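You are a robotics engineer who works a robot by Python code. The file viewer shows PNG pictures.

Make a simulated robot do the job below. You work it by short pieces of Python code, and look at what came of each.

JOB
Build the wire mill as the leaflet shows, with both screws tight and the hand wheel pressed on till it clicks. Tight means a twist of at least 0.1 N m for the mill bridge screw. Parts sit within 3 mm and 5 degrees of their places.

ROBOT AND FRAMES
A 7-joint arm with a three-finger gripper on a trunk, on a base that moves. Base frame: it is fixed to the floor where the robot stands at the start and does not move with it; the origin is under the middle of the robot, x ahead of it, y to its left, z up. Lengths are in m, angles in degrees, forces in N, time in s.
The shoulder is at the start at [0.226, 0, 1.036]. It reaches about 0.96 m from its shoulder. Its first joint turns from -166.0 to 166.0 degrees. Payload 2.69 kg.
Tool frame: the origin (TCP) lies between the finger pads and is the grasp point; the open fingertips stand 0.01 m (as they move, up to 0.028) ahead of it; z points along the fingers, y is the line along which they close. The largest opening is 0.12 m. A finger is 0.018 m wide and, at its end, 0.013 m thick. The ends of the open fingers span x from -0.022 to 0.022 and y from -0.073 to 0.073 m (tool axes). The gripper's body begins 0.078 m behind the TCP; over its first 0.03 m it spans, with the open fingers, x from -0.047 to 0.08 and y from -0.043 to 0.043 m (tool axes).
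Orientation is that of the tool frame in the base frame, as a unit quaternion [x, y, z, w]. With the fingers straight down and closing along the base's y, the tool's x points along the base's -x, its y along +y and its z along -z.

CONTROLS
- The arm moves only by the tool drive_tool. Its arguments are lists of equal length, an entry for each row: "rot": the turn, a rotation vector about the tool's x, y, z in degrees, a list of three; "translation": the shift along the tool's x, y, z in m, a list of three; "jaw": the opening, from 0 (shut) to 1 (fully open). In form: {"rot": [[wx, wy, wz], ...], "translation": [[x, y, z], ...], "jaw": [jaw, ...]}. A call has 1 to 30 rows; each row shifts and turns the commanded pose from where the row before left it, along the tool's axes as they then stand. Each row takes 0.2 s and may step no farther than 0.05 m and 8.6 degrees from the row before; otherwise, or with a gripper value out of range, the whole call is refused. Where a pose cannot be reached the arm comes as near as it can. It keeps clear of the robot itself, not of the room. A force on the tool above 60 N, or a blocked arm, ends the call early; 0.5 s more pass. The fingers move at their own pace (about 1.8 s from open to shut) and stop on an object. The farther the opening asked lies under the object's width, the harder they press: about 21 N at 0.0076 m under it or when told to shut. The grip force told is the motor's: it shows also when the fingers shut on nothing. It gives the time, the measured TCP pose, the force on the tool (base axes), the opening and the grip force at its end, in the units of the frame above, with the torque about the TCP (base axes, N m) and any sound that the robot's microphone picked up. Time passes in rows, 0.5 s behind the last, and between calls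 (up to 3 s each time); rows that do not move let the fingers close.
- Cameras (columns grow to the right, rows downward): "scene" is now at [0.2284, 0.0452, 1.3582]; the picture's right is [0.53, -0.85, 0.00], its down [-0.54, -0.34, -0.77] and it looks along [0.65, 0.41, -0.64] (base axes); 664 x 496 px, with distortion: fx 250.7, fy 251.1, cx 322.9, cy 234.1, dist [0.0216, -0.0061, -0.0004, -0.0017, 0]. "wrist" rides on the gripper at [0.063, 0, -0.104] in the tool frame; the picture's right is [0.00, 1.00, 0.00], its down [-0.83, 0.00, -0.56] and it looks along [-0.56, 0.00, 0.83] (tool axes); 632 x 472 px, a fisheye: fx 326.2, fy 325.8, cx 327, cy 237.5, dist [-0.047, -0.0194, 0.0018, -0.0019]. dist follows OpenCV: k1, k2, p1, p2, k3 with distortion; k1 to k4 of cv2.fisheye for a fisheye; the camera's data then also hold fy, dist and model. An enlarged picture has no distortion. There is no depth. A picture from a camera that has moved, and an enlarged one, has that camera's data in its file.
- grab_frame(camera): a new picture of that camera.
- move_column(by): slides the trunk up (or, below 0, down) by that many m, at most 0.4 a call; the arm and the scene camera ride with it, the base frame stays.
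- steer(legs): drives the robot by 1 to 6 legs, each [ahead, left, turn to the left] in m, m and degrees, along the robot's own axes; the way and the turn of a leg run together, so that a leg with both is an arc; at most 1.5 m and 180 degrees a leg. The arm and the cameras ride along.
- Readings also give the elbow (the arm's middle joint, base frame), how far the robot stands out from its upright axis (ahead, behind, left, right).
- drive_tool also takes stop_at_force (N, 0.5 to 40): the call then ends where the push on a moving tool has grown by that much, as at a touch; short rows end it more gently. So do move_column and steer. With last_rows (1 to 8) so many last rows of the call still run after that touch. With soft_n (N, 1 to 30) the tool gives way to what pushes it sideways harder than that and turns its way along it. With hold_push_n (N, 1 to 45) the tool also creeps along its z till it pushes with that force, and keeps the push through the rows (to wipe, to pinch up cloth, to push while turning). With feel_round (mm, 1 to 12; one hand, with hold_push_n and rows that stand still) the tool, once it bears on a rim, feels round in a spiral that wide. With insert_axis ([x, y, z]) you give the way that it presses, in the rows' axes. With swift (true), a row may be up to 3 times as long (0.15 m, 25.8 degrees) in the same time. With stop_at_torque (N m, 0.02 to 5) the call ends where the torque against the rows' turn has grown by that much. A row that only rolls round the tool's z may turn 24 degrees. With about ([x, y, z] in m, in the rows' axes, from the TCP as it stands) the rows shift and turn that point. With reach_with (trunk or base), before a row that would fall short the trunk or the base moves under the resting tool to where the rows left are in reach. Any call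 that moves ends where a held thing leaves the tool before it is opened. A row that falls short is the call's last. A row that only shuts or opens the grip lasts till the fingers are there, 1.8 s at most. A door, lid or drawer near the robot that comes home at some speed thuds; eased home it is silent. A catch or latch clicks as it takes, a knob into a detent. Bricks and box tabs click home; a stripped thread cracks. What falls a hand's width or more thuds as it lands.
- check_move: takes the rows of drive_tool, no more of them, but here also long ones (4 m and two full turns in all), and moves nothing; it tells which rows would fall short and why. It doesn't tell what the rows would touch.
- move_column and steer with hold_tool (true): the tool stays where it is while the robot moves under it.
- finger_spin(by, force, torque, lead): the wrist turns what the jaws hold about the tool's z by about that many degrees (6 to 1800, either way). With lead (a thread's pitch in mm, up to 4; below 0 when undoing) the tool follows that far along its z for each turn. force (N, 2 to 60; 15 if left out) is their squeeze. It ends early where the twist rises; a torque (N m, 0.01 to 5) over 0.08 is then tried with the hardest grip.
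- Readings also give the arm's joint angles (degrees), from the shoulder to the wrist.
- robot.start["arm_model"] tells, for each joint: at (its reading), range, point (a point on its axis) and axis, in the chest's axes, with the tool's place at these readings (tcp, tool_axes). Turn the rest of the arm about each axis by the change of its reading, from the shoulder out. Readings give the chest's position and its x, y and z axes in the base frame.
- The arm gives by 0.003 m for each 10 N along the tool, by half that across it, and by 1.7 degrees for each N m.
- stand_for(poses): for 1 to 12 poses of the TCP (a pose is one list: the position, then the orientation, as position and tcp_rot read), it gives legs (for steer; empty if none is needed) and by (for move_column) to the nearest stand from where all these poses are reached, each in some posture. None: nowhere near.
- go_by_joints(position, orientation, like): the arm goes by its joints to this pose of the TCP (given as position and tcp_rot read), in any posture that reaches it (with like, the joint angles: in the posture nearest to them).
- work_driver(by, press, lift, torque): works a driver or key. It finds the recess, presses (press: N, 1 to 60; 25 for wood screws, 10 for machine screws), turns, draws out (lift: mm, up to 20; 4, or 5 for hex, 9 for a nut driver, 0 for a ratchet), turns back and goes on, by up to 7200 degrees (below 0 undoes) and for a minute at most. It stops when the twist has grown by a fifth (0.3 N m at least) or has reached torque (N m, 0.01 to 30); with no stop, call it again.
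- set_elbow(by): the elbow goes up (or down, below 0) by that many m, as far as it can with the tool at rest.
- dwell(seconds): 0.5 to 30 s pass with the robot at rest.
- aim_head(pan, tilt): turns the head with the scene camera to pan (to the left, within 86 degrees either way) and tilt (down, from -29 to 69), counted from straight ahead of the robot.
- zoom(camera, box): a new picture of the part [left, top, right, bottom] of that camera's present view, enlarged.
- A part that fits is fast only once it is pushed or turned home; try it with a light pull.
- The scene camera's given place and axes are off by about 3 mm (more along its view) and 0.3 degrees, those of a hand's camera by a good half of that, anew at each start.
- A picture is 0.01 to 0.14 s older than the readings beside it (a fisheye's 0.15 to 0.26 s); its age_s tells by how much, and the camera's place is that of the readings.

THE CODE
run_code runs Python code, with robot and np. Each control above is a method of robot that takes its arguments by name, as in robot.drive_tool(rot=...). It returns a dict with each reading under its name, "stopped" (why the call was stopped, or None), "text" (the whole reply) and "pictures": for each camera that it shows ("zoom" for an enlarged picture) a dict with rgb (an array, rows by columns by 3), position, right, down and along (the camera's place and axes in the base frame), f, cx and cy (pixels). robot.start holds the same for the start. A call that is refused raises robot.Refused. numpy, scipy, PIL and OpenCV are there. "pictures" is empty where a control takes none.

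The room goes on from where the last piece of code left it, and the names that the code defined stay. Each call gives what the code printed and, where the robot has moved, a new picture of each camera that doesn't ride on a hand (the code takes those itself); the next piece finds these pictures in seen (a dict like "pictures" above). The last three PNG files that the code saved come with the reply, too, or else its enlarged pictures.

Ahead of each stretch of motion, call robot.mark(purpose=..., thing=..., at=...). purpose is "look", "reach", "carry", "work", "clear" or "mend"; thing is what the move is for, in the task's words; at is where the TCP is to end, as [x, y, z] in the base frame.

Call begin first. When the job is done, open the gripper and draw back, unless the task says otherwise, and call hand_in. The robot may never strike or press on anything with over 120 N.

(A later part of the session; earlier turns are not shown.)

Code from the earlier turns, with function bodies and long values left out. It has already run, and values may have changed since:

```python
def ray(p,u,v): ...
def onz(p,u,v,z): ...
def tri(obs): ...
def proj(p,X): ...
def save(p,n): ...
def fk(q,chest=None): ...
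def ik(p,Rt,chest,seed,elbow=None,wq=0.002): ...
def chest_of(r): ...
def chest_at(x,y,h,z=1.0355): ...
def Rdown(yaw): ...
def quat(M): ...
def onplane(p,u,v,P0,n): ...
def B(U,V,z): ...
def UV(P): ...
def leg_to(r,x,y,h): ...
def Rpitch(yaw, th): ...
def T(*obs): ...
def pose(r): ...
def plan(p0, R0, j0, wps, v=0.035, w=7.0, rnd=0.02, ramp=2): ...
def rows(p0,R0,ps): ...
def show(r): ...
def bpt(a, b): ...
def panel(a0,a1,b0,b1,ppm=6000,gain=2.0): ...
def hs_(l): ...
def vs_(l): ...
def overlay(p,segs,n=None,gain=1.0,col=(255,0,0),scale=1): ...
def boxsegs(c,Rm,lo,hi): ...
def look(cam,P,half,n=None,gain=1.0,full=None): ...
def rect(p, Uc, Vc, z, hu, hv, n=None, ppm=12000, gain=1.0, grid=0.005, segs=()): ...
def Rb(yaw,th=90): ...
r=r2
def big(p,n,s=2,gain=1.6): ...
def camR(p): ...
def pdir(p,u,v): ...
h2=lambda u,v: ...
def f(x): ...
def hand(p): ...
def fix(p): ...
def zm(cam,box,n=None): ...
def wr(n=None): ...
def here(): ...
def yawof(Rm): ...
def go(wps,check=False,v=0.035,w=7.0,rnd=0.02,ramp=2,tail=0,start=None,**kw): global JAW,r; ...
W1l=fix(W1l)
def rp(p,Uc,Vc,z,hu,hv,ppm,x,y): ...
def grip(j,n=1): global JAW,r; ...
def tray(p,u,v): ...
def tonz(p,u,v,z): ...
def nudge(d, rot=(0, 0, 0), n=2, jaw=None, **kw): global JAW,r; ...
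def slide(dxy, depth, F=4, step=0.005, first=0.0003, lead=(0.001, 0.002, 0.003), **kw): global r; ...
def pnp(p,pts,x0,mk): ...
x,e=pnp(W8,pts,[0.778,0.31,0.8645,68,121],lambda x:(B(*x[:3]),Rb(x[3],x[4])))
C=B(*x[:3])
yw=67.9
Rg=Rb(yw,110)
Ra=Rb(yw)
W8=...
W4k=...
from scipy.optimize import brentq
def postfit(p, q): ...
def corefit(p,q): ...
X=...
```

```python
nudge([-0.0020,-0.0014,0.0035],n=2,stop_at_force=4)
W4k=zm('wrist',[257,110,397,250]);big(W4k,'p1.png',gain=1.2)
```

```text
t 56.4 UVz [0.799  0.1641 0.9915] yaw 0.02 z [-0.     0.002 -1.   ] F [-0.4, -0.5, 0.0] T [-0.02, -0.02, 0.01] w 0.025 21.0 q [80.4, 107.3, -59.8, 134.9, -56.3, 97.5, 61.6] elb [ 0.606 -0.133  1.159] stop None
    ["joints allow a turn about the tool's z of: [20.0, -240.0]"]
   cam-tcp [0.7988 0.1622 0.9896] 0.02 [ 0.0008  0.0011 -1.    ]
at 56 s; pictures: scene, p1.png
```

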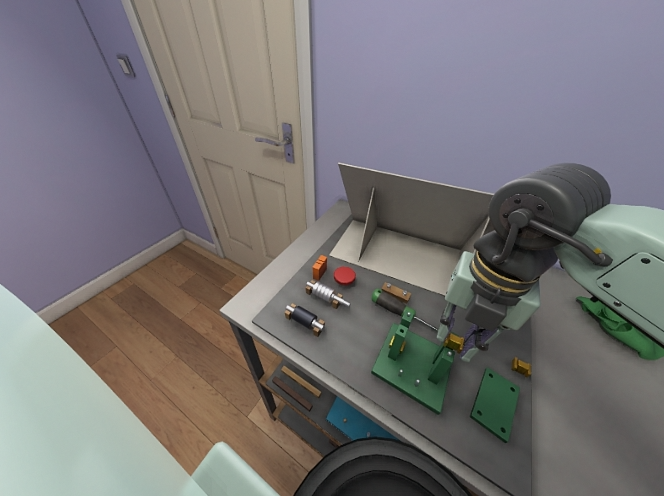

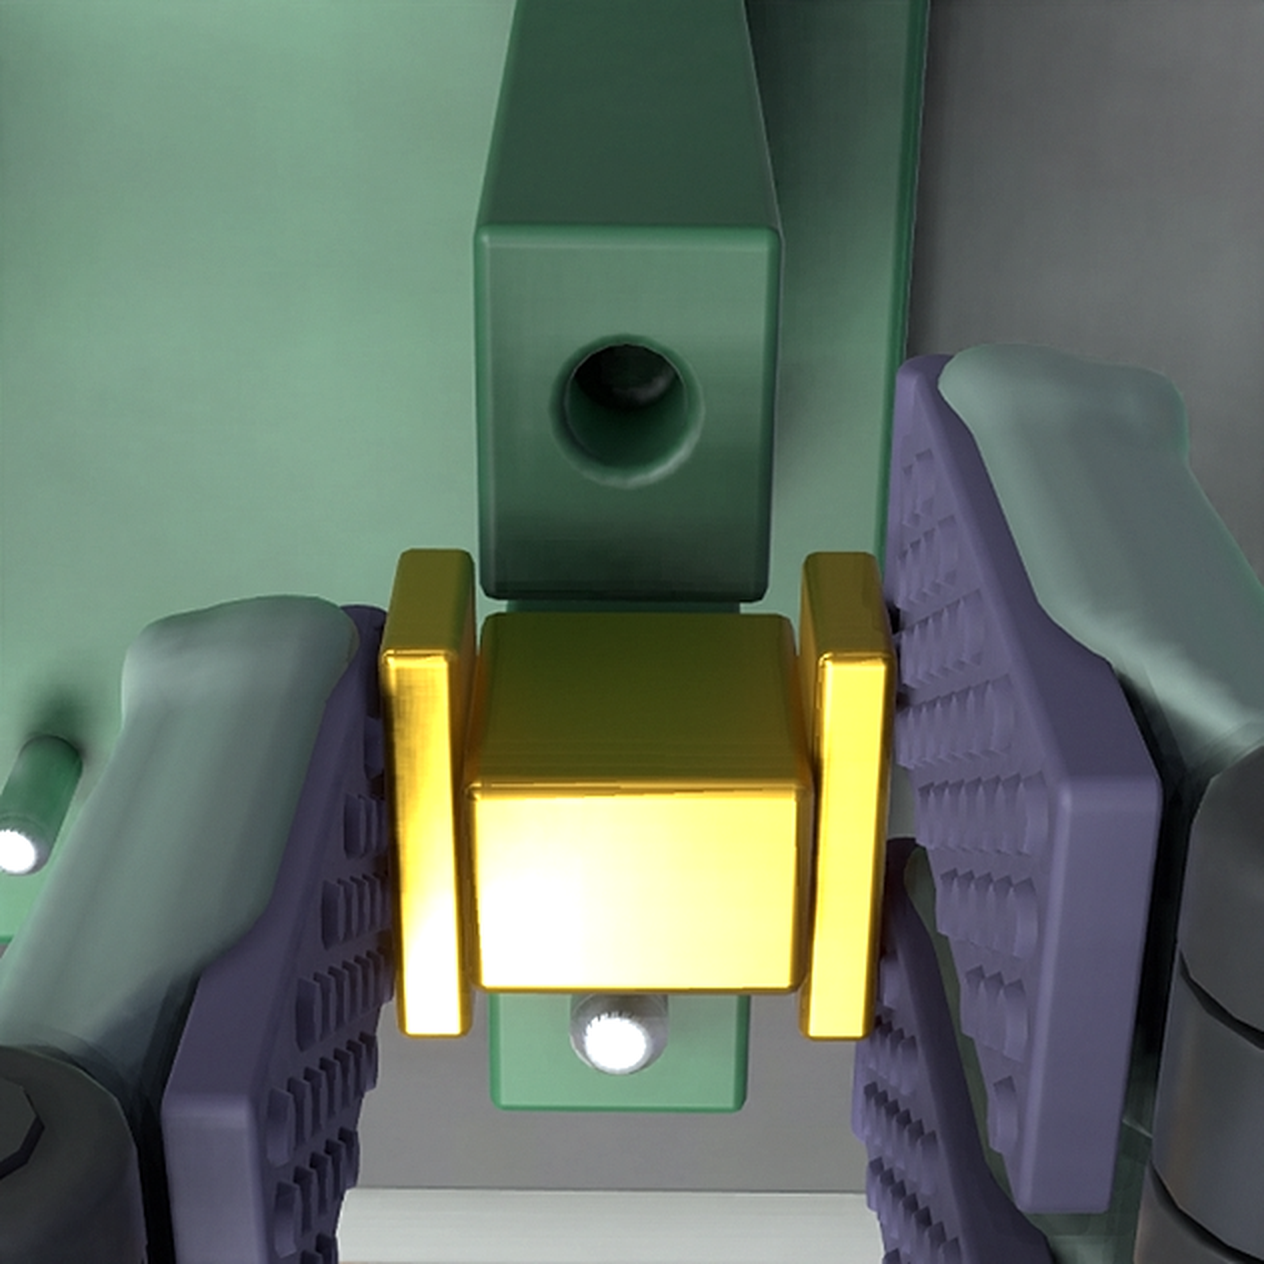

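```python
pm=postfit(W4k,[h2(474,224),h2(782,226),h2(491,1111),h2(747,1113)])
d=pm-[0.0002,0,0]
slide([np.clip(d[0],-0.001,0.001),d[1]],0.096,first=0.001)
W5k=zm('wrist',[257,110,397,250],'p1.png')
```

```text
posts mid [-1.3521 -0.816  35.0244] yaw 0.29267507492145706 w 15.46397316562251
t 58.3 UVz [0.8005 0.1647 0.9777] yaw 0.02 z [ 0.  0. -1.] F [1.6, -0.3, -0.4] T [0.02, -0.02, -0.02] w 0.025 20.9 q [80.2, 106.1, -61.2, 136.3, -58.0, 96.8, 62.3] elb [ 0.607 -0.135  1.151] stop stopped in row 7: the force on the tool changed by as much as was asked; the commanded pose now lies on the row's line, as far along as the tool got
    ["joints allow a turn about the tool's z of: [30.0, -240.0]", "stopped in row 7: the force on the tool changed by as much as was asked; the commanded pose now lies on the row's line, as far along as the tool got"]
   cam-tcp [0.7993 0.1638 0.9771] -0.05 [ 0.0003  0.0016 -1.    ]
at 58 s; pictures: scene, p1.png
```

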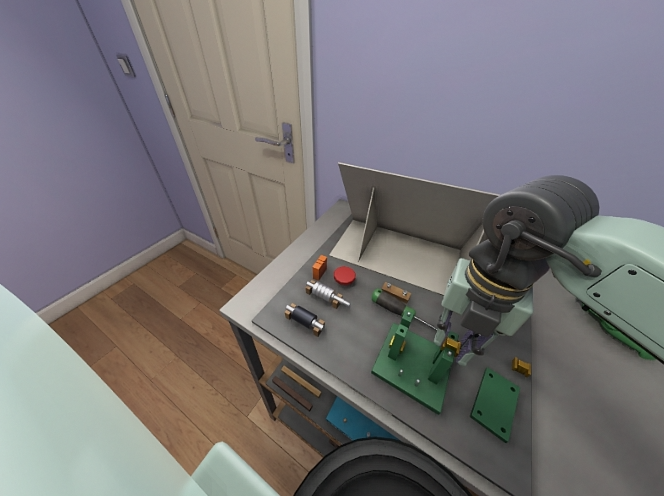

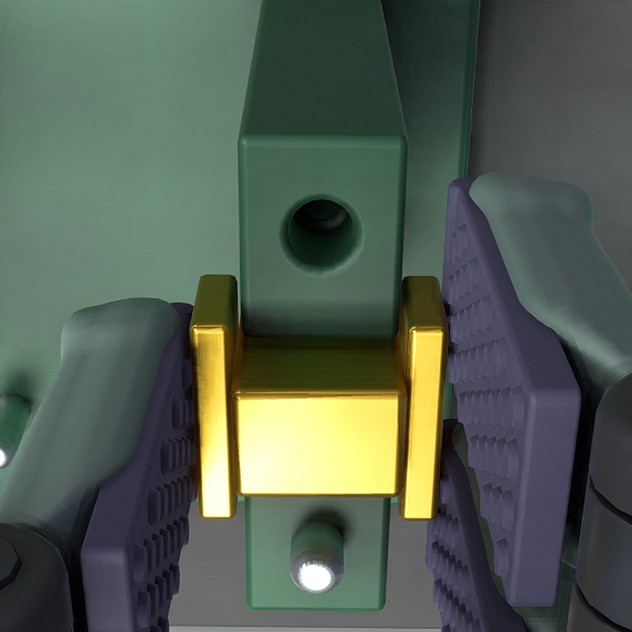

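```python
pm=postfit(W5k,[(238,134),(408,135),(246.5,609),(385,611)])
slide([0.0006,0.0],0.083,first=0.0005,F=5)
W5k=zm('wrist',[257,110,397,250],'p1.png')
```

```text
posts mid [ 0.36    0.0139 21.0895] yaw 0.36423194280595894 w 15.50110750197849
t 62.8 UVz [0.7988 0.1647 0.9006] yaw 0.02 z [-0.     0.002 -1.   ] F [0.1, 0.5, 2.1] T [-0.02, -0.01, 0.01] w 0.025 20.8 q [80.2, 102.1, -73.1, 142.2, -69.2, 90.4, 64.0] elb [ 0.608 -0.145  1.121] stop stopped in row 20: the force on the tool changed by as much as was asked; the commanded pose now lies on the row's line, as far along as the tool got
    ["joints allow a turn about the tool's z of: [60.0, -240.0]", "stopped in row 20: the force on the tool changed by as much as was asked; the commanded pose now lies on the row's line, as far along as the tool got"]
   cam-tcp [0.7983 0.1653 0.8994] -0.04 [ 0.0014  0.0027 -1.    ]
at 63 s; pictures: scene, p1.png
```

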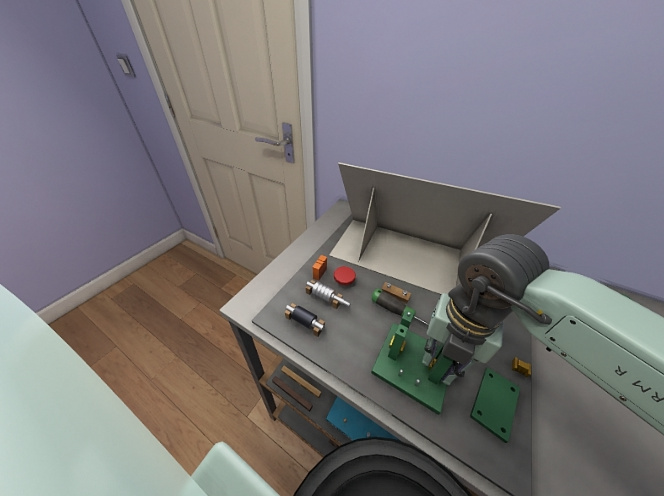

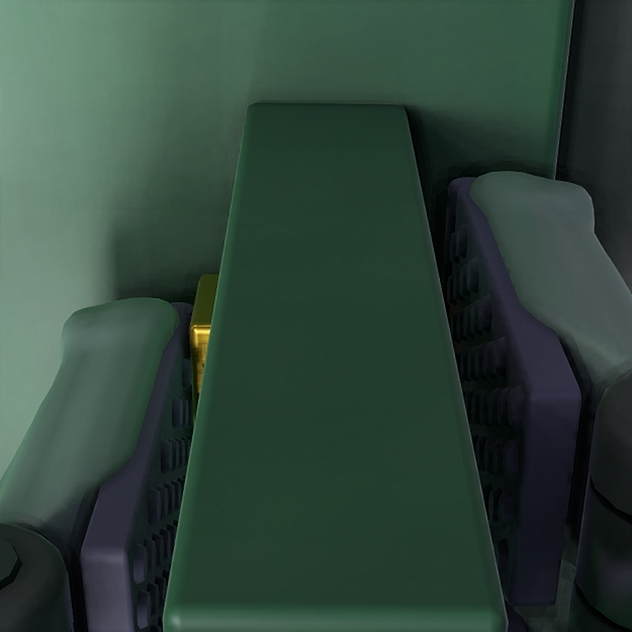

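```python
S3=look('scene',B(0.82,0.44,0.87),56);big(S3,'p1.png',gain=1.2)
big(W1l,'p2.png',gain=1.0)
```

```text
at 63 s; pictures: p1.png, p2.png
```

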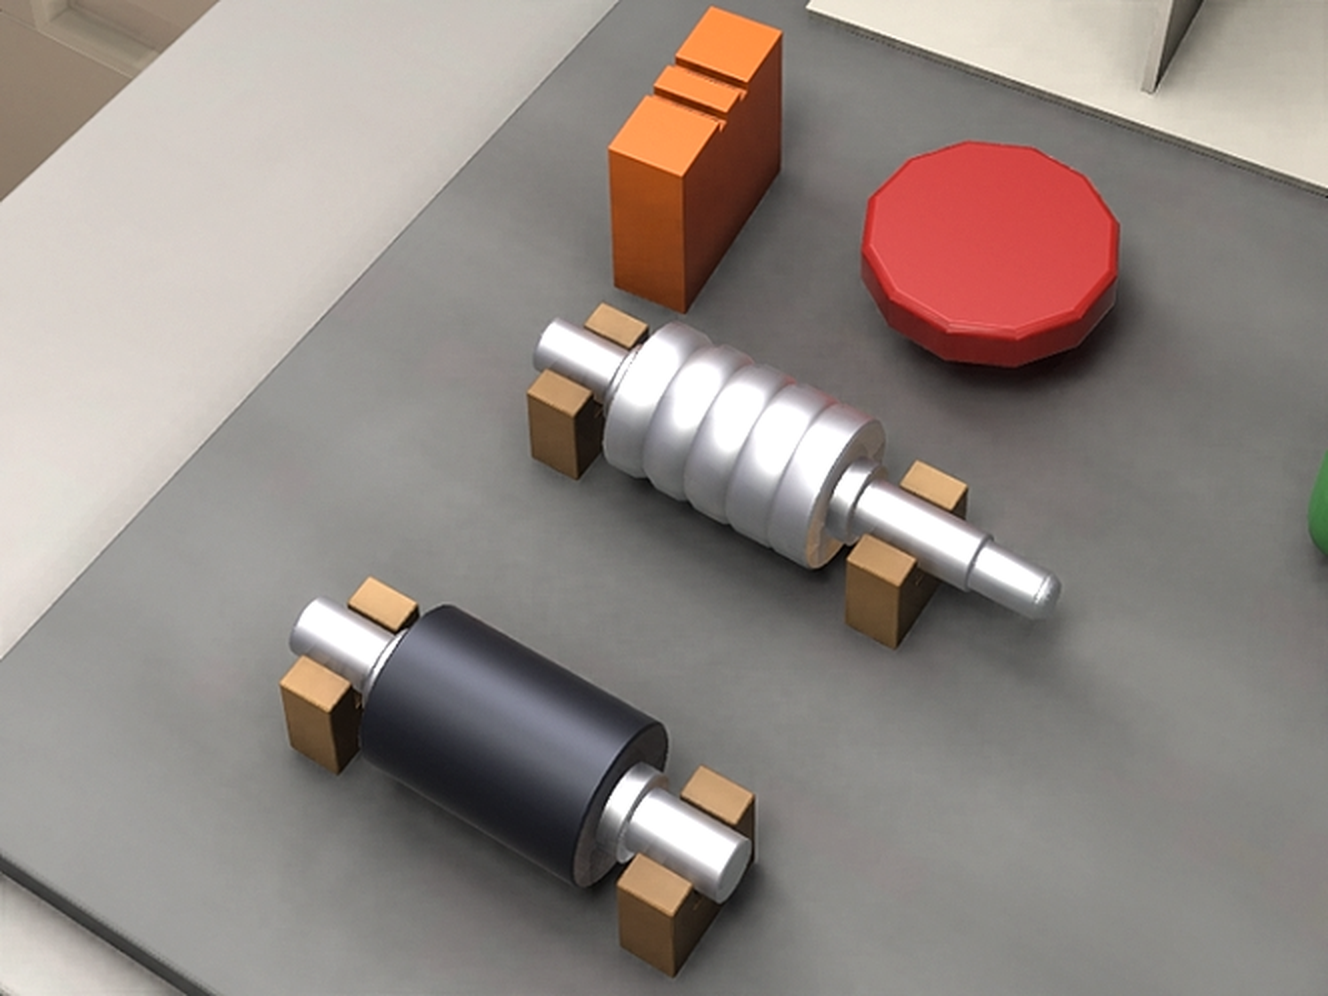

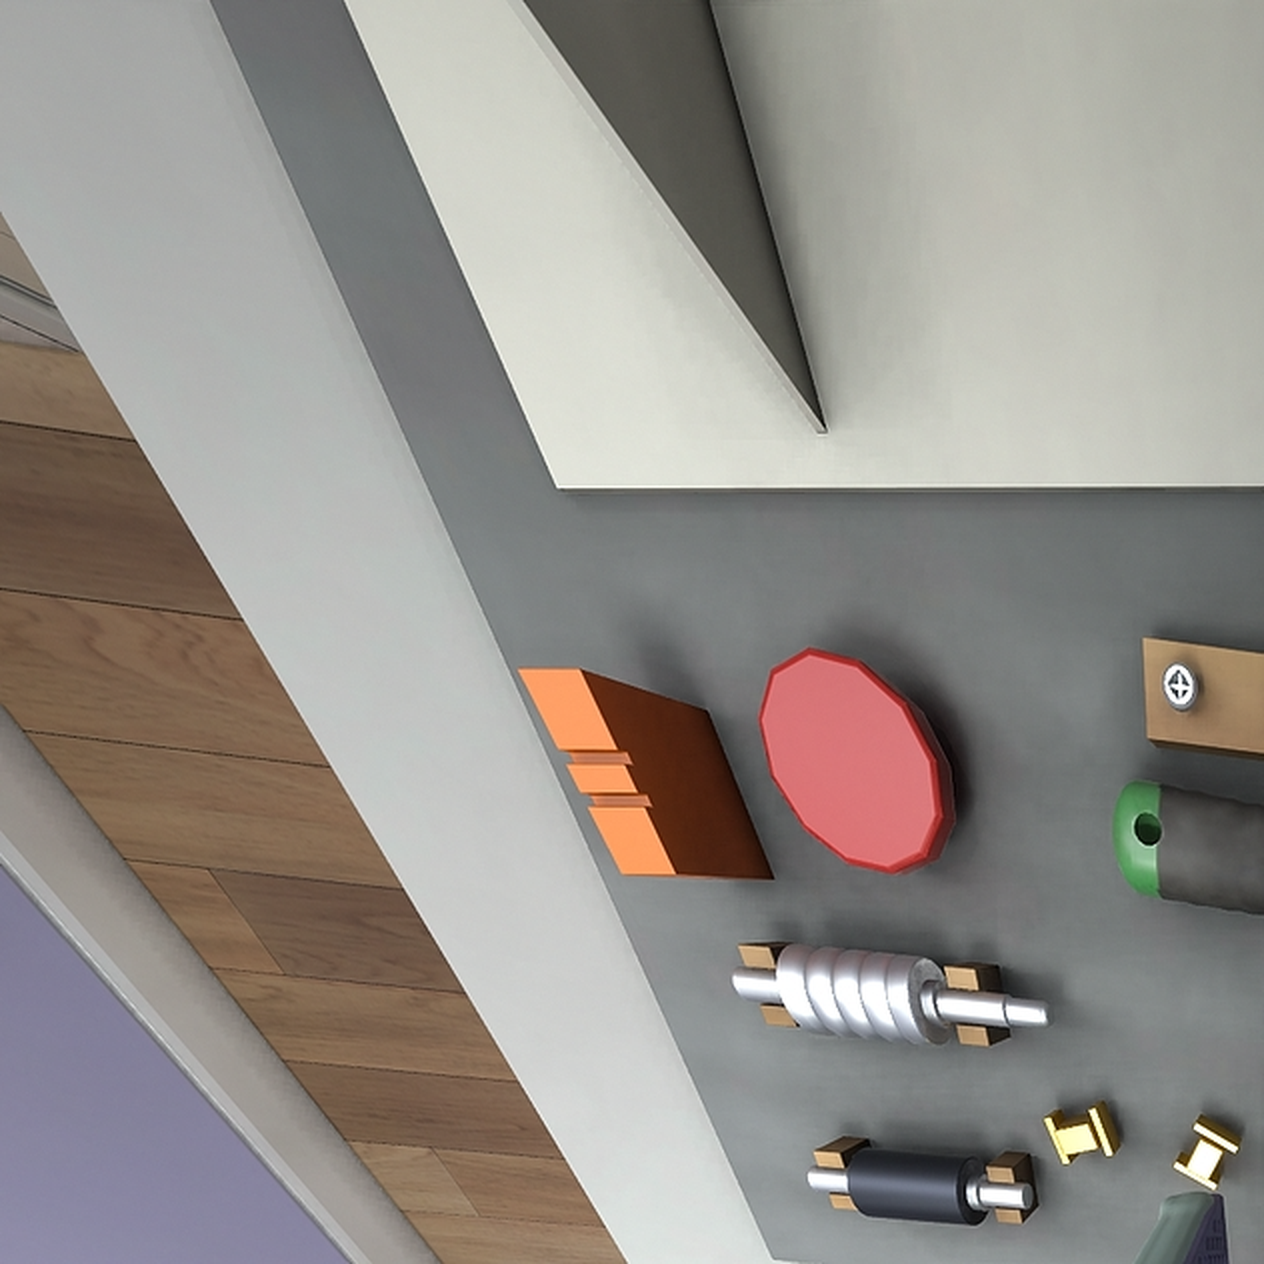

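```python
SO=B(-0.005,-0.0045,0)
def sfix(p):
    if p.get('fixed'): return p
    q=dict(p);q['position']=np.array(p['position'])+SO;q['fixed']=True;return q
S3f=sfix(S3)
for n,a_,b_ in (('gtip',(1047,594),(1050,1014)),('bend',(735,868),(1028,1196)),('g nl',(609,147),(623,874)),('g nr',(683,176),(676,875)),('g fr',(782,31),(581,669)),('g fl',(713,7),(518,669)),('g nr bot',(686,313),(774,879)),('wheel',(990,240),(853,760))):
    print(n,T((S3f,*h2(*a_)),(W1l,*h2(*b_))))
rect(S3f,0.84,0.43,0.872,0.11,0.085,'p1.png',ppm=5500,grid=0.01)
```

```text
gtip (array([0.8339, 0.362 , 0.8723]), [0.0008, 0.0008])
bend (array([0.7544, 0.3832, 0.8724]), [0.0001, 0.0001])
g nl (array([0.8677, 0.485 , 0.8963]), [0.0004, 0.0004])
g nr (array([0.8689, 0.4674, 0.8967]), [0.0002, 0.0002])
g fr (array([0.9165, 0.4721, 0.896 ]), [0.0006, 0.0006])
g fl (array([0.9147, 0.489 , 0.8965]), [0.0002, 0.0002])
g nr bot (array([0.8692, 0.4674, 0.8528]), [0.0002, 0.0002])
wheel (array([0.9053, 0.4133, 0.8744]), [0.0001, 0.0001])
at 63 s; pictures: p1.png
```

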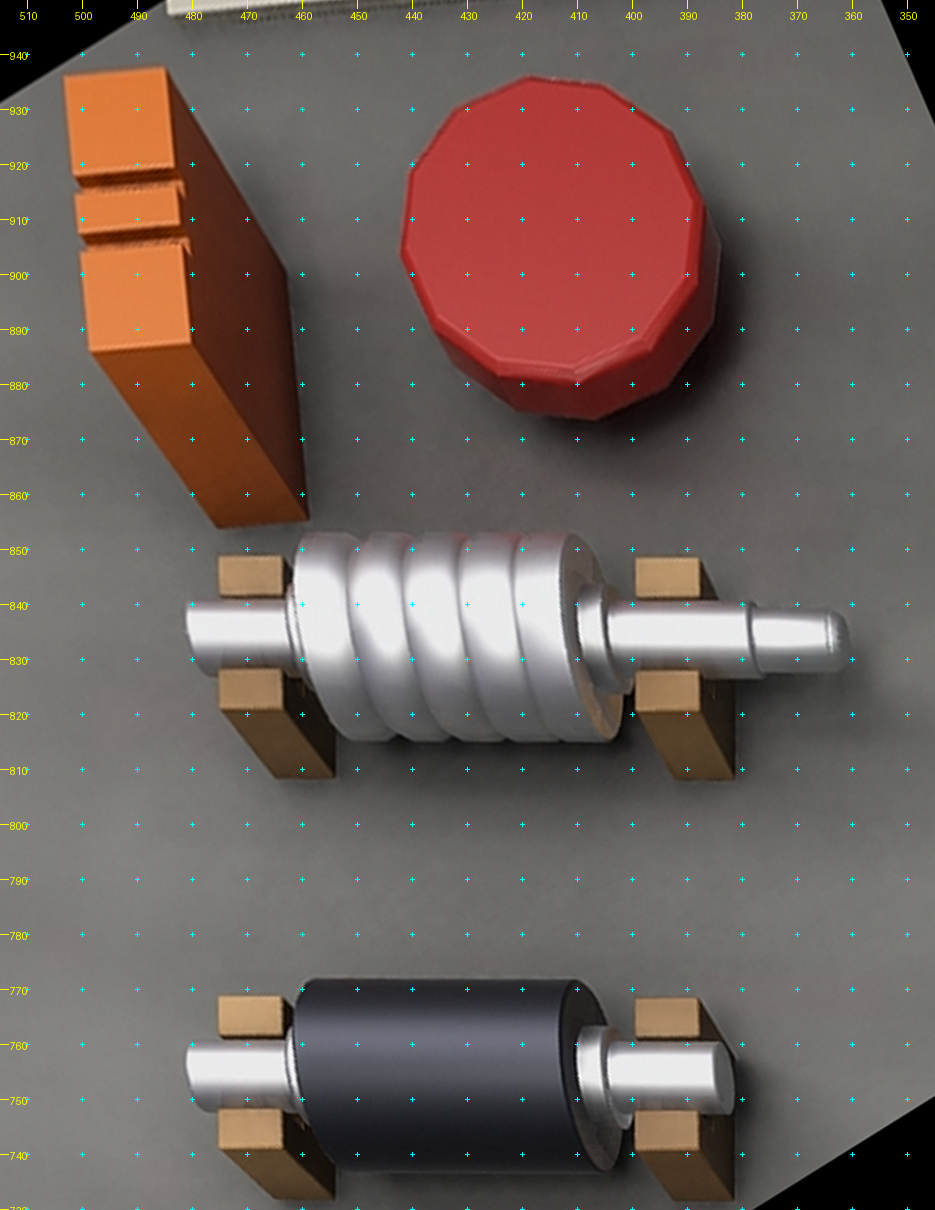

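```python
t,Rm=here();u_=UV(t)
robot.mark(purpose='clear',thing='second lower bearing block',at=B(u_[0],u_[1],1.0).tolist())
grip(0.29)
robot.mark(purpose='reach',thing='grooved roller',at=B(0.834,0.4315,0.89).tolist())
Ra=Rb(90)
wps=[(B(u_[0],u_[1],1.008),Rm,0.29),(B(0.81,0.27,1.02),Rb(40),0.36),(B(0.832,0.41,0.99),Rb(84),0.36),(B(0.834,0.4315,0.935),Ra,0.36)]
go(wps,v=0.035,w=8,rnd=0.008)
W2=wr('p1.png')
W2k=look('wrist',B(0.834,0.4315,0.872),125,full=W2)
rect(W2k,0.834,0.43,0.872,0.03,0.07,'p2.png',ppm=9000)
```

```text
t 63.3 UVz [0.7988 0.1647 0.9006] yaw 0.02 z [-0.     0.002 -1.   ] F [0.3, -1.2, -0.7] T [0.01, 0.0, 0.0] w 0.0345 0.0 q [80.2, 102.1, -73.1, 142.2, -69.2, 90.4, 64.0] elb [ 0.608 -0.145  1.121] stop None
    ['mean force: [0.34, -0.23, 0.15]', "joints allow a turn about the tool's z of: [60.0, -240.0]"]
t 67.2 UVz [0.8346 0.4311 0.9349] yaw 90.16 z [-0.002 -0.006 -1.   ] F [0.0, -0.6, 0.2] T [0.03, -0.01, 0.01] w 0.0427 0.1 q [25.9, 103.7, -75.7, 120.3, -70.7, 95.3, 6.9] elb [0.847 0.073 1.128] stop None
    ["joints allow a turn about the tool's z of: [170.0, -180.0]"]
   cam-tcp [0.8349 0.4327 0.9358] err mm [0.855  1.1976 0.796 ] rot err [-0.37  0.22  0.19]
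at 67 s; pictures: scene, p1.png, p2.png
```

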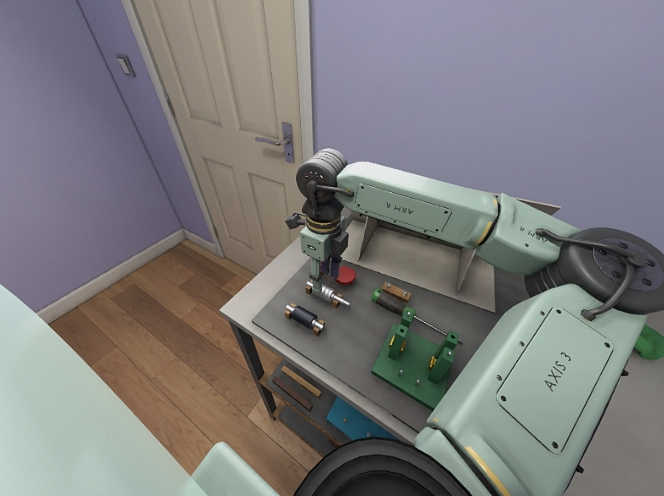

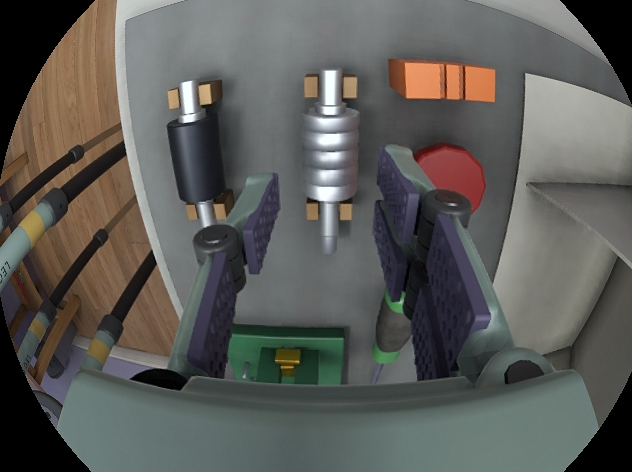

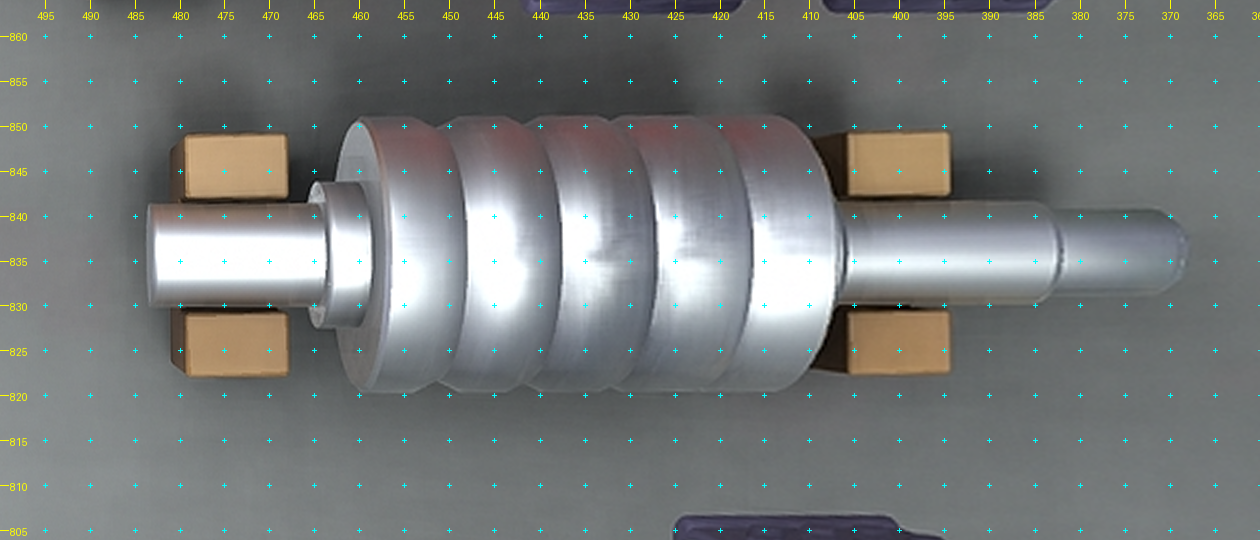

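```python
Ra=Rb(90)
go([(B(0.8357,0.4338,0.91),Ra,0.36),(B(0.8357,0.4338,0.888),Ra,0.36)],v=0.012,rnd=0.003,ramp=1,stop_at_force=6)
if not r['stopped']:
    grip(0.0)
    WR0=zm('wrist',[227,60,427,290]);big(WR0,'p2.png',gain=1.0)
    t,Rm=here();u_=UV(t)
    robot.mark(purpose='carry',thing='grooved roller',at=B(0.7995,0.2025,0.911).tolist())
    go([(B(u_[0],u_[1],0.94),Rm,0),(B(0.825,0.40,1.005),Ra,0),(B(0.80,0.22,1.012),Ra,0),(B(0.7995,0.2025,1.003),Ra,0),(B(0.7995,0.2025,0.992),Ra,0)],v=0.025,w=6,rnd=0.01,ramp=3)
    WR1=zm('wrist',[227,60,427,290]);big(WR1,'p1.png',gain=1.0)
```

```text
t 69.5 UVz [0.8365 0.4326 0.8878] yaw 90.16 z [ 0.006  0.    -1.   ] F [-1.4, 0.6, -1.0] T [-0.01, 0.01, -0.01] w 0.0427 0.1 q [25.9, 100.8, -81.4, 122.9, -76.6, 91.3, 7.9] elb [0.851 0.072 1.109] stop None
    ["joints allow a turn about the tool's z of: [170.0, -180.0]"]
   cam-tcp [0.8362 0.4325 0.8879] err mm [ 0.4551 -1.3479 -0.1424] rot err [ 0.12 -0.28  0.03]
t 70.3 UVz [0.8365 0.4326 0.8879] yaw 89.58 z [-0.002  0.004 -1.   ] F [0.0, -0.2, 0.4] T [-0.01, 0.02, -0.01] w 0.0314 20.7 q [26.2, 100.6, -81.3, 122.9, -76.4, 91.1, 8.1] elb [0.851 0.067 1.104] stop None
    ['mean force: [0.19, 0.2, -0.18]', "joints allow a turn about the tool's z of: [170.0, -180.0]"]
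t 74.1 UVz [0.8005 0.2021 0.9915] yaw 90.16 z [ 0.002 -0.001 -1.   ] F [0.5, -0.2, -4.2] T [-0.01, 0.0, 0.01] w 0.0314 21.2 q [71.3, 105.5, -58.8, 134.8, -56.7, 99.6, -19.3] elb [ 0.656 -0.121  1.147] stop None
    ["joints allow a turn about the tool's z of: [40.0, -160.0]"]
   cam-tcp [0.7991 0.2018 0.9904] err mm [-0.4359 -0.7467 -1.6062] rot err [0.02 0.11 0.21]
at 74 s; pictures: scene, p2.png, p1.png
```

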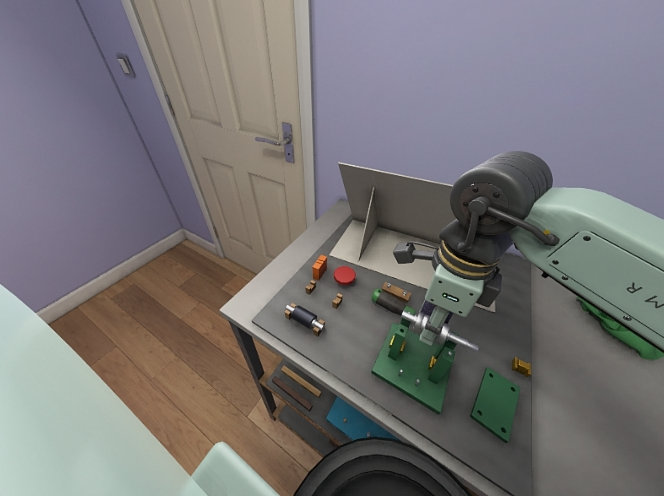

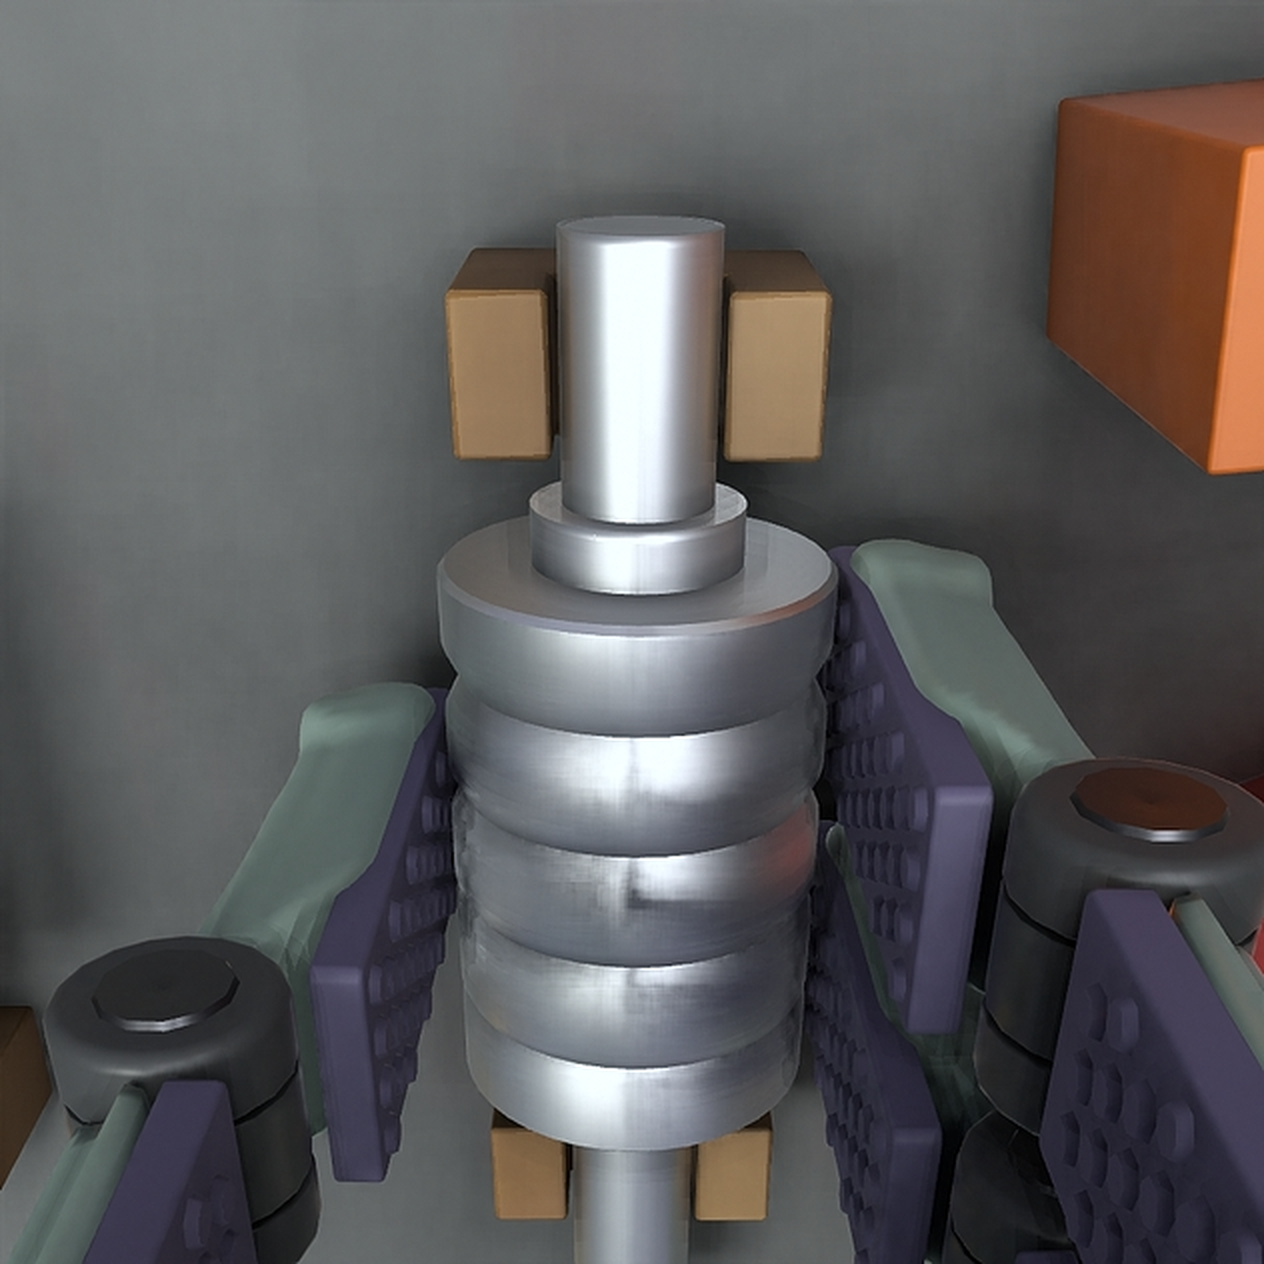

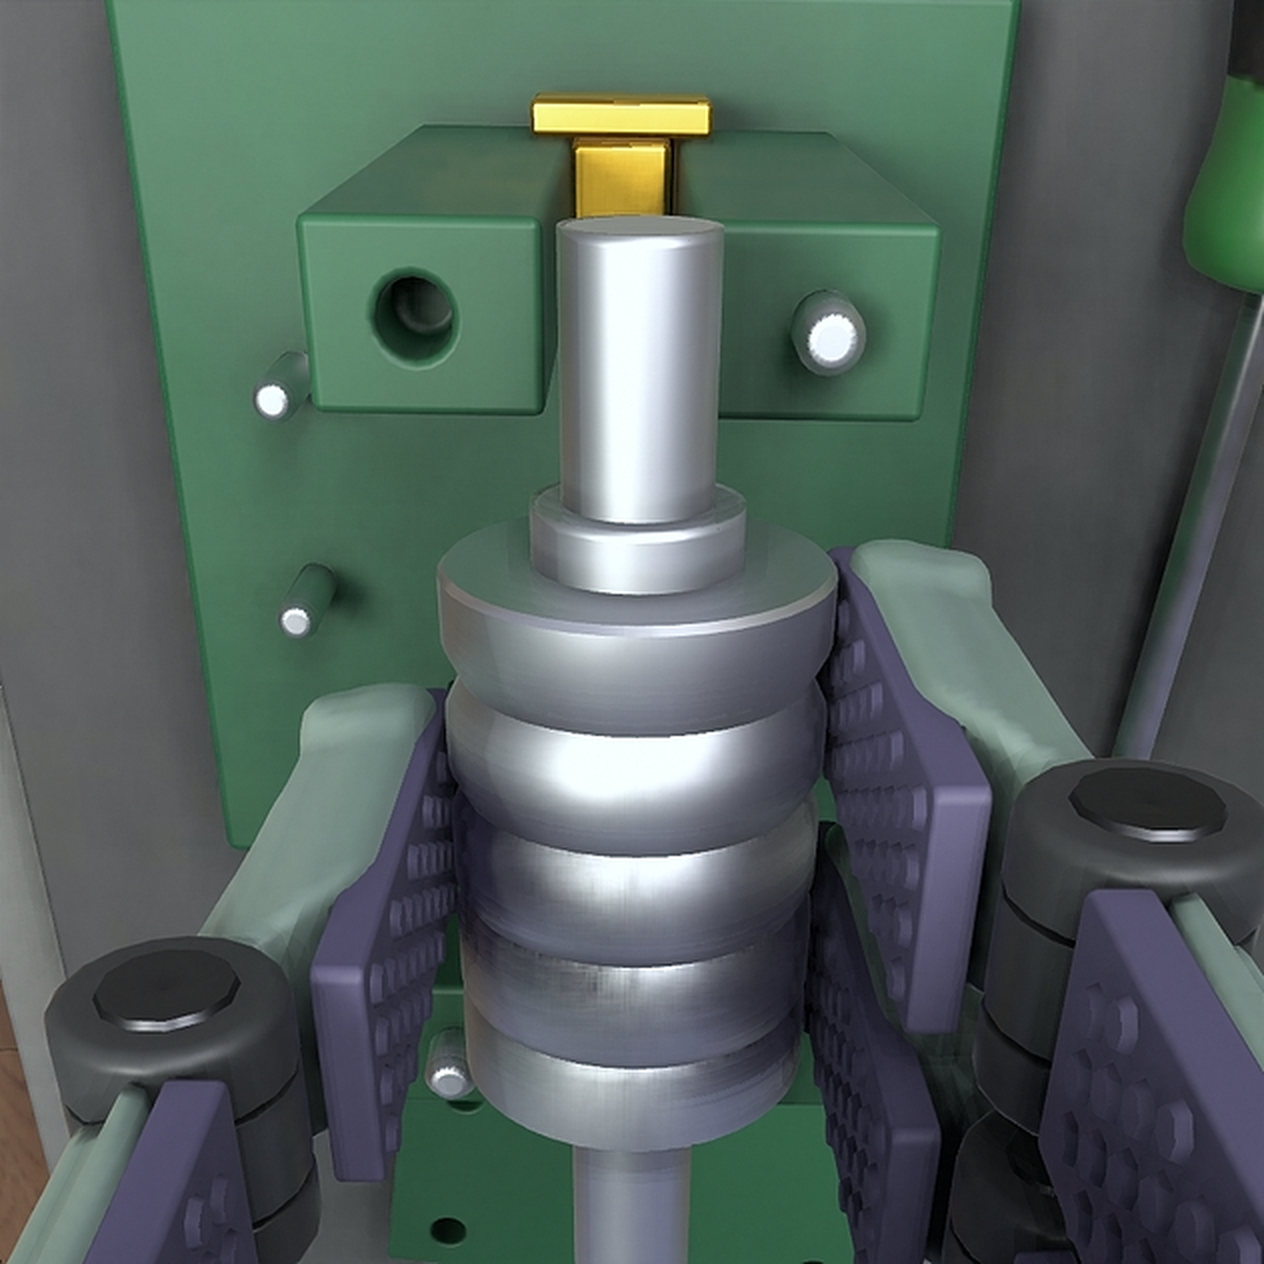

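```python
def postfit_y(p,q):
    # q: outer-left, outer-right, inner-left, inner-right corners, pair seen side-on
    g=lambda z:np.array([tonz(p,*uv,z) for uv in q])
    z=brentq(lambda z:(g(z)[[1,3],1].mean()-g(z)[[0,2],1].mean())-0.053,-0.05,0.2);X=g(z)
    d=X[[1,3]].mean(0)-X[[0,2]].mean(0);print('posts mid',X.mean(0)*1000,'yaw(tool z)',-np.degrees(np.arctan2(d[0],d[1])),'w',(X[:2,0].mean()-X[2:,0].mean())*1000);return X.mean(0)
pm=postfit_y(WR1,[h2(297,212),h2(941,224),h2(313,411),h2(922,422)])
for z in (0.016,0.018,0.02):
  for nm,q in (('end',[(556,226),(725,228)]),('collar',[(529,508),(746,510)]),('body',[(437,572),(838,575)]),('far shaft',[(575,1250),(689,1250)])):
    X=np.array([tonz(WR1,*h2(*uv),z) for uv in q]);print(z,nm,X.mean(0)*1000,(X[1,1]-X[0,1])*1000)
print('pin NR',tonz(WR1,*h2(449,1083),pm[2]-0.007)*1000,'pin FL',tonz(WR1,*h2(831,341),pm[2]-0.007)*1000)
G=sfix(look('scene',B(0.80,0.2,0.96),56));big(G,'p2.png',gain=1.3)
```

```text
posts mid [37.3037 -1.6794 36.7326] yaw(tool z) 0.6190939658946345 w 15.596862680044556
0.016 end [47.0382 -0.0043 16.    ] 11.837114803940255
0.016 collar [27.46   -0.0563 16.    ] 16.725054288087073
0.016 body [22.4168 -0.0113 16.    ] 31.632829042590465
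0.016 far shaft [-49.4423  -0.0172  16.    ] 11.935109805545196
0.018 end [46.7885  0.0055 18.    ] 12.033965738568549
0.018 collar [26.8847 -0.0474 18.    ] 17.003191538831903
0.018 body [21.7576 -0.0017 18.    ] 32.15888222912358
0.018 far shaft [-51.2965  -0.0077  18.    ] 12.133590394694405
0.02 end [46.5388  0.0152 20.    ] 12.230816673196845
0.02 collar [26.3094 -0.0385 20.    ] 17.281328789576733
0.02 body [21.0984  0.008  20.    ] 32.684935415656675
0.02 far shaft [-53.1507   0.0019  20.    ] 12.332070983843614
pin NR [-38.0347 -19.8519  29.7326] pin FL [37.1    15.5698 29.7326]
at 74 s; pictures: p2.png
```

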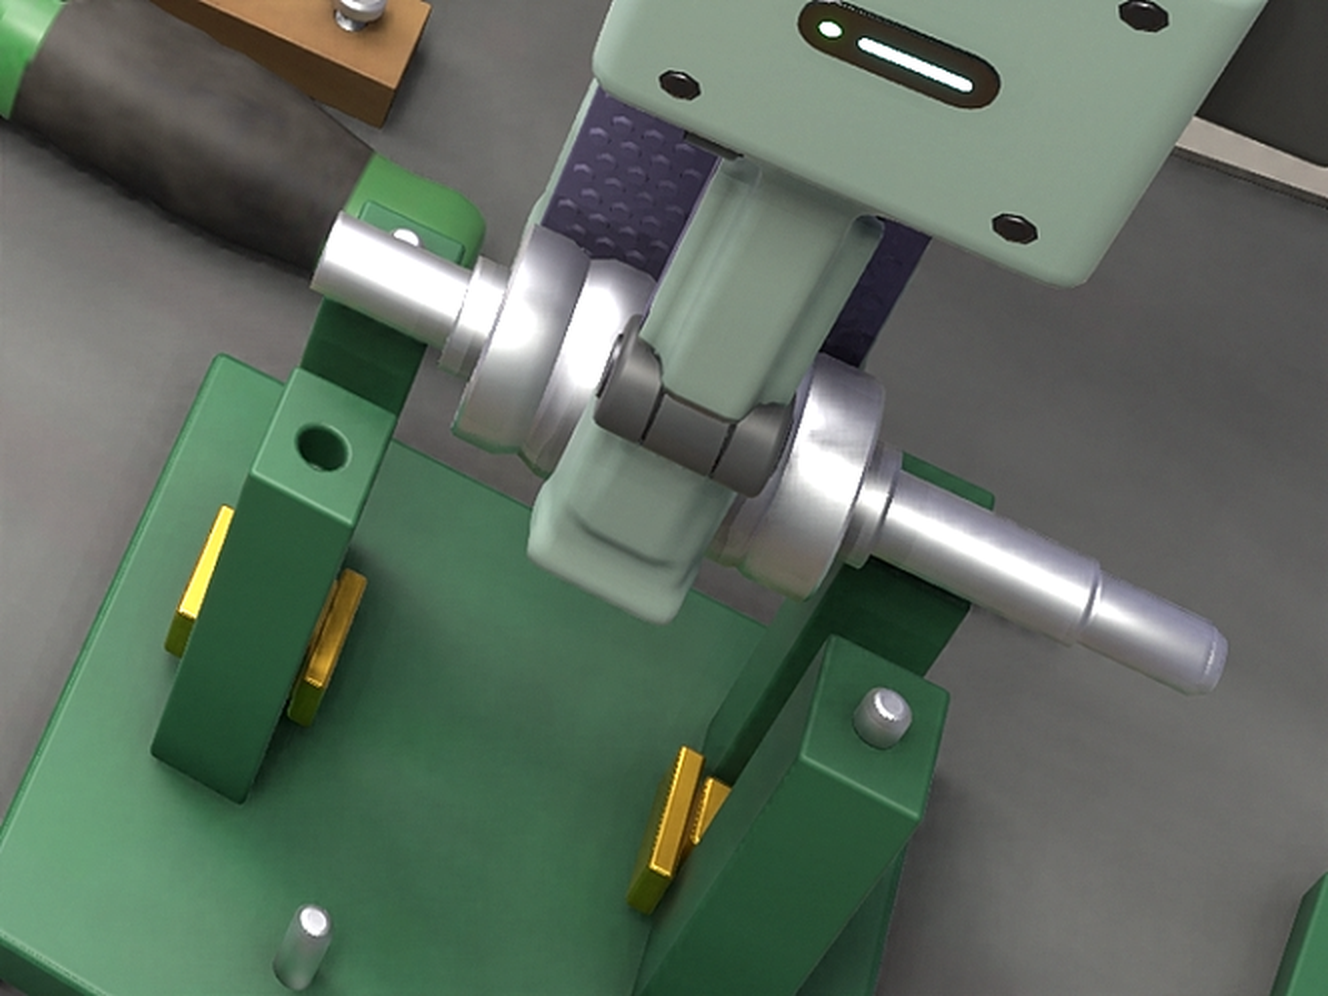

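```python
nudge([0.0015,-0.0021,0.010],rot=[0,0,0.65],n=3,stop_at_force=4)
WR1=zm('wrist',[227,60,427,290]);big(WR1,'p1.png',gain=1.0)
```

```text
t 75.1 UVz [0.7988 0.2038 0.981 ] yaw 89.58 z [ 0.003 -0.003 -1.   ] F [-0.5, 0.7, -4.0] T [0.02, 0.03, -0.03] w 0.0314 20.6 q [71.3, 105.1, -59.9, 136.1, -57.8, 98.6, -18.3] elb [ 0.659 -0.123  1.145] stop None
    ["joints allow a turn about the tool's z of: [40.0, -160.0]"]
   cam-tcp [0.7987 0.2049 0.9804] 89.61 [ 0.0021  0.     -1.    ]
at 75 s; pictures: scene, p1.png
```

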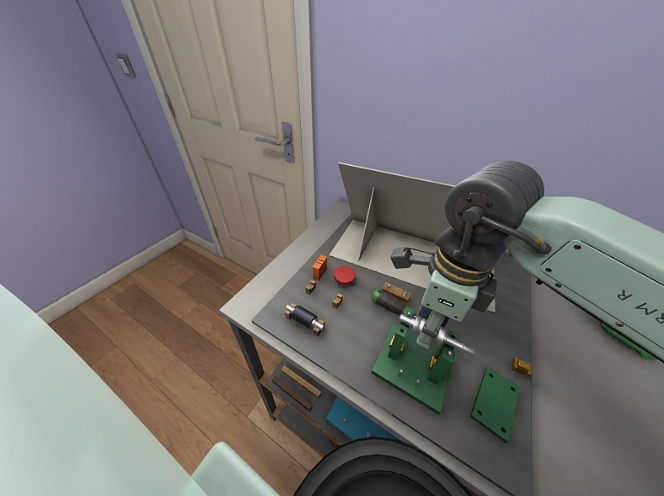

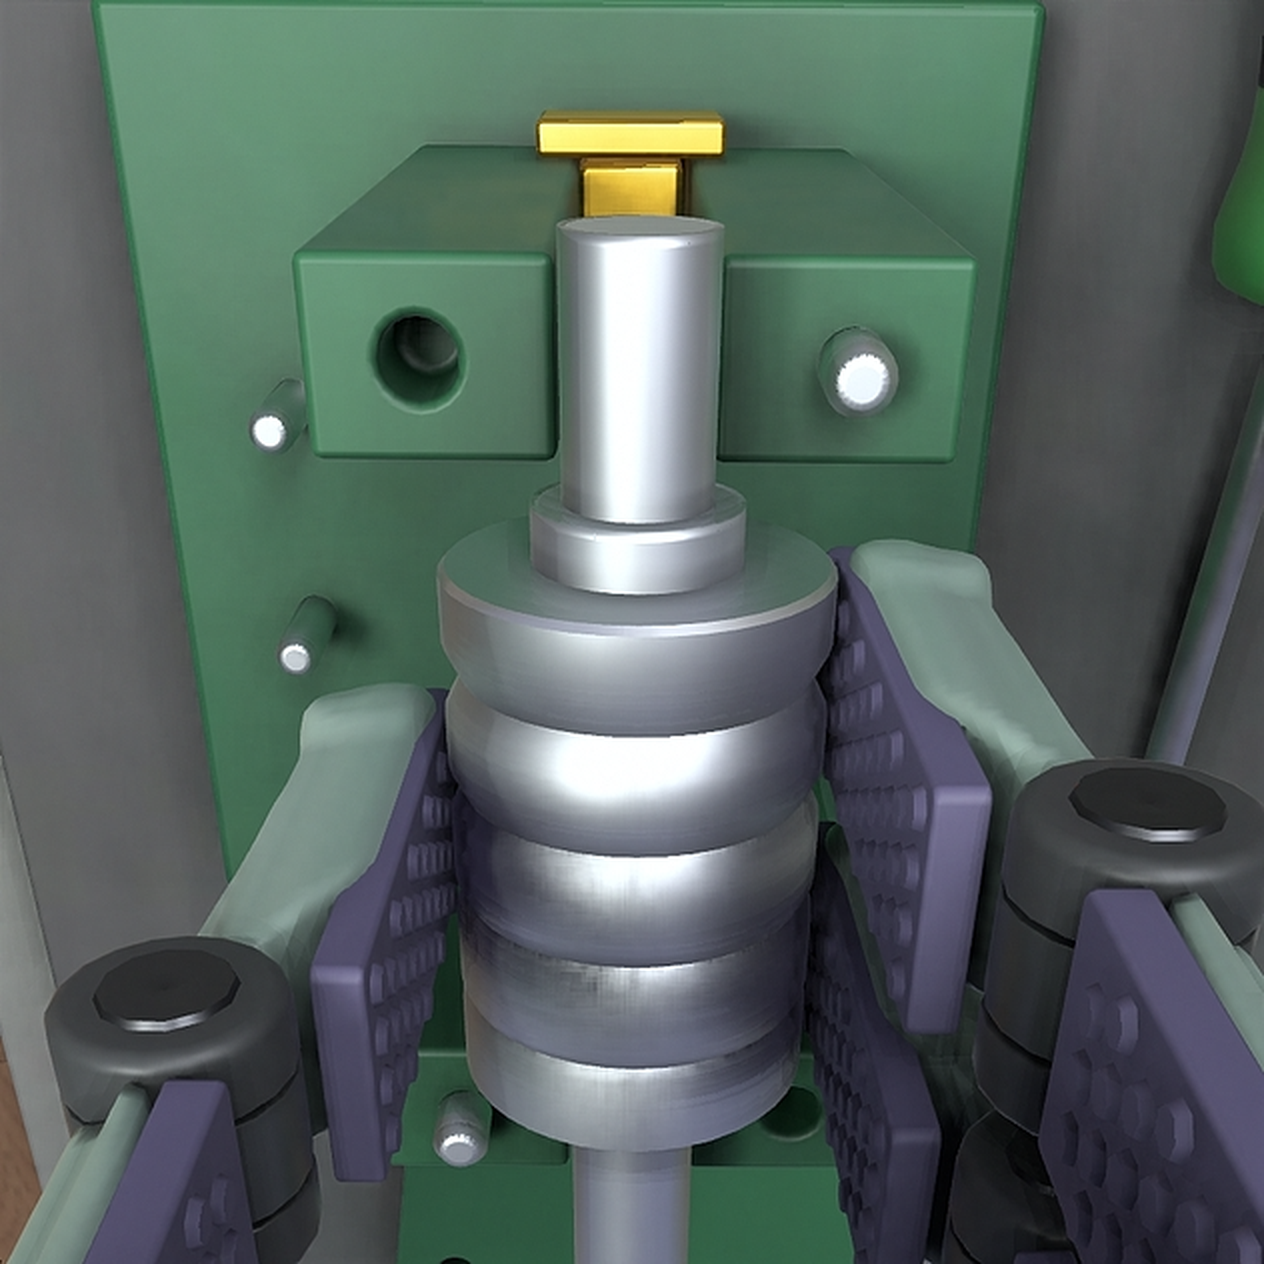

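```python
pm=postfit_y(WR1,[h2(292,251),h2(977,257),h2(313,457),h2(955,463)])
print('pin NR',tonz(WR1,*h2(459,1146),pm[2]-0.007)*1000,'pin FL',tonz(WR1,*h2(862,384),pm[2]-0.007)*1000)
dx=(pm[0]-0.0078)-0.0281
print(dx)
slide([np.clip(dx,-0.001,0.001),pm[1]],0.076,first=0.001,F=5)
WR1=zm('wrist',[227,60,427,290],'p1.png')
G=sfix(look('scene',B(0.80,0.2,0.90),60,'p2.png',gain=1.3))
```

```text
posts mid [36.0253 -0.3421 27.1145] yaw(tool z) 0.13091919196422774 w 15.490390113384521
pin NR [-38.9399 -17.9213  20.1145] pin FL [35.8387 17.0128 20.1145]
0.00012533530491705414
t 79.3 UVz [0.7994 0.2026 0.9121] yaw 89.58 z [ 0.002 -0.001 -1.   ] F [-0.1, -1.3, -0.9] T [0.05, 0.02, -0.04] w 0.0314 20.9 q [71.7, 100.7, -70.3, 141.8, -68.0, 93.3, -16.9] elb [ 0.661 -0.128  1.114] stop stopped in row 18: the force on the tool changed by as much as was asked; the commanded pose now lies on the row's line, as far along as the tool got
    ["joints allow a turn about the tool's z of: [80.0, -160.0]", "stopped in row 18: the force on the tool changed by as much as was asked; the commanded pose now lies on the row's line, as far along as the tool got"]
   cam-tcp [0.7983 0.2051 0.9125] 89.59 [ 0.0015  0.0025 -1.    ]
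at 79 s; pictures: scene, p1.png, p2.png
```

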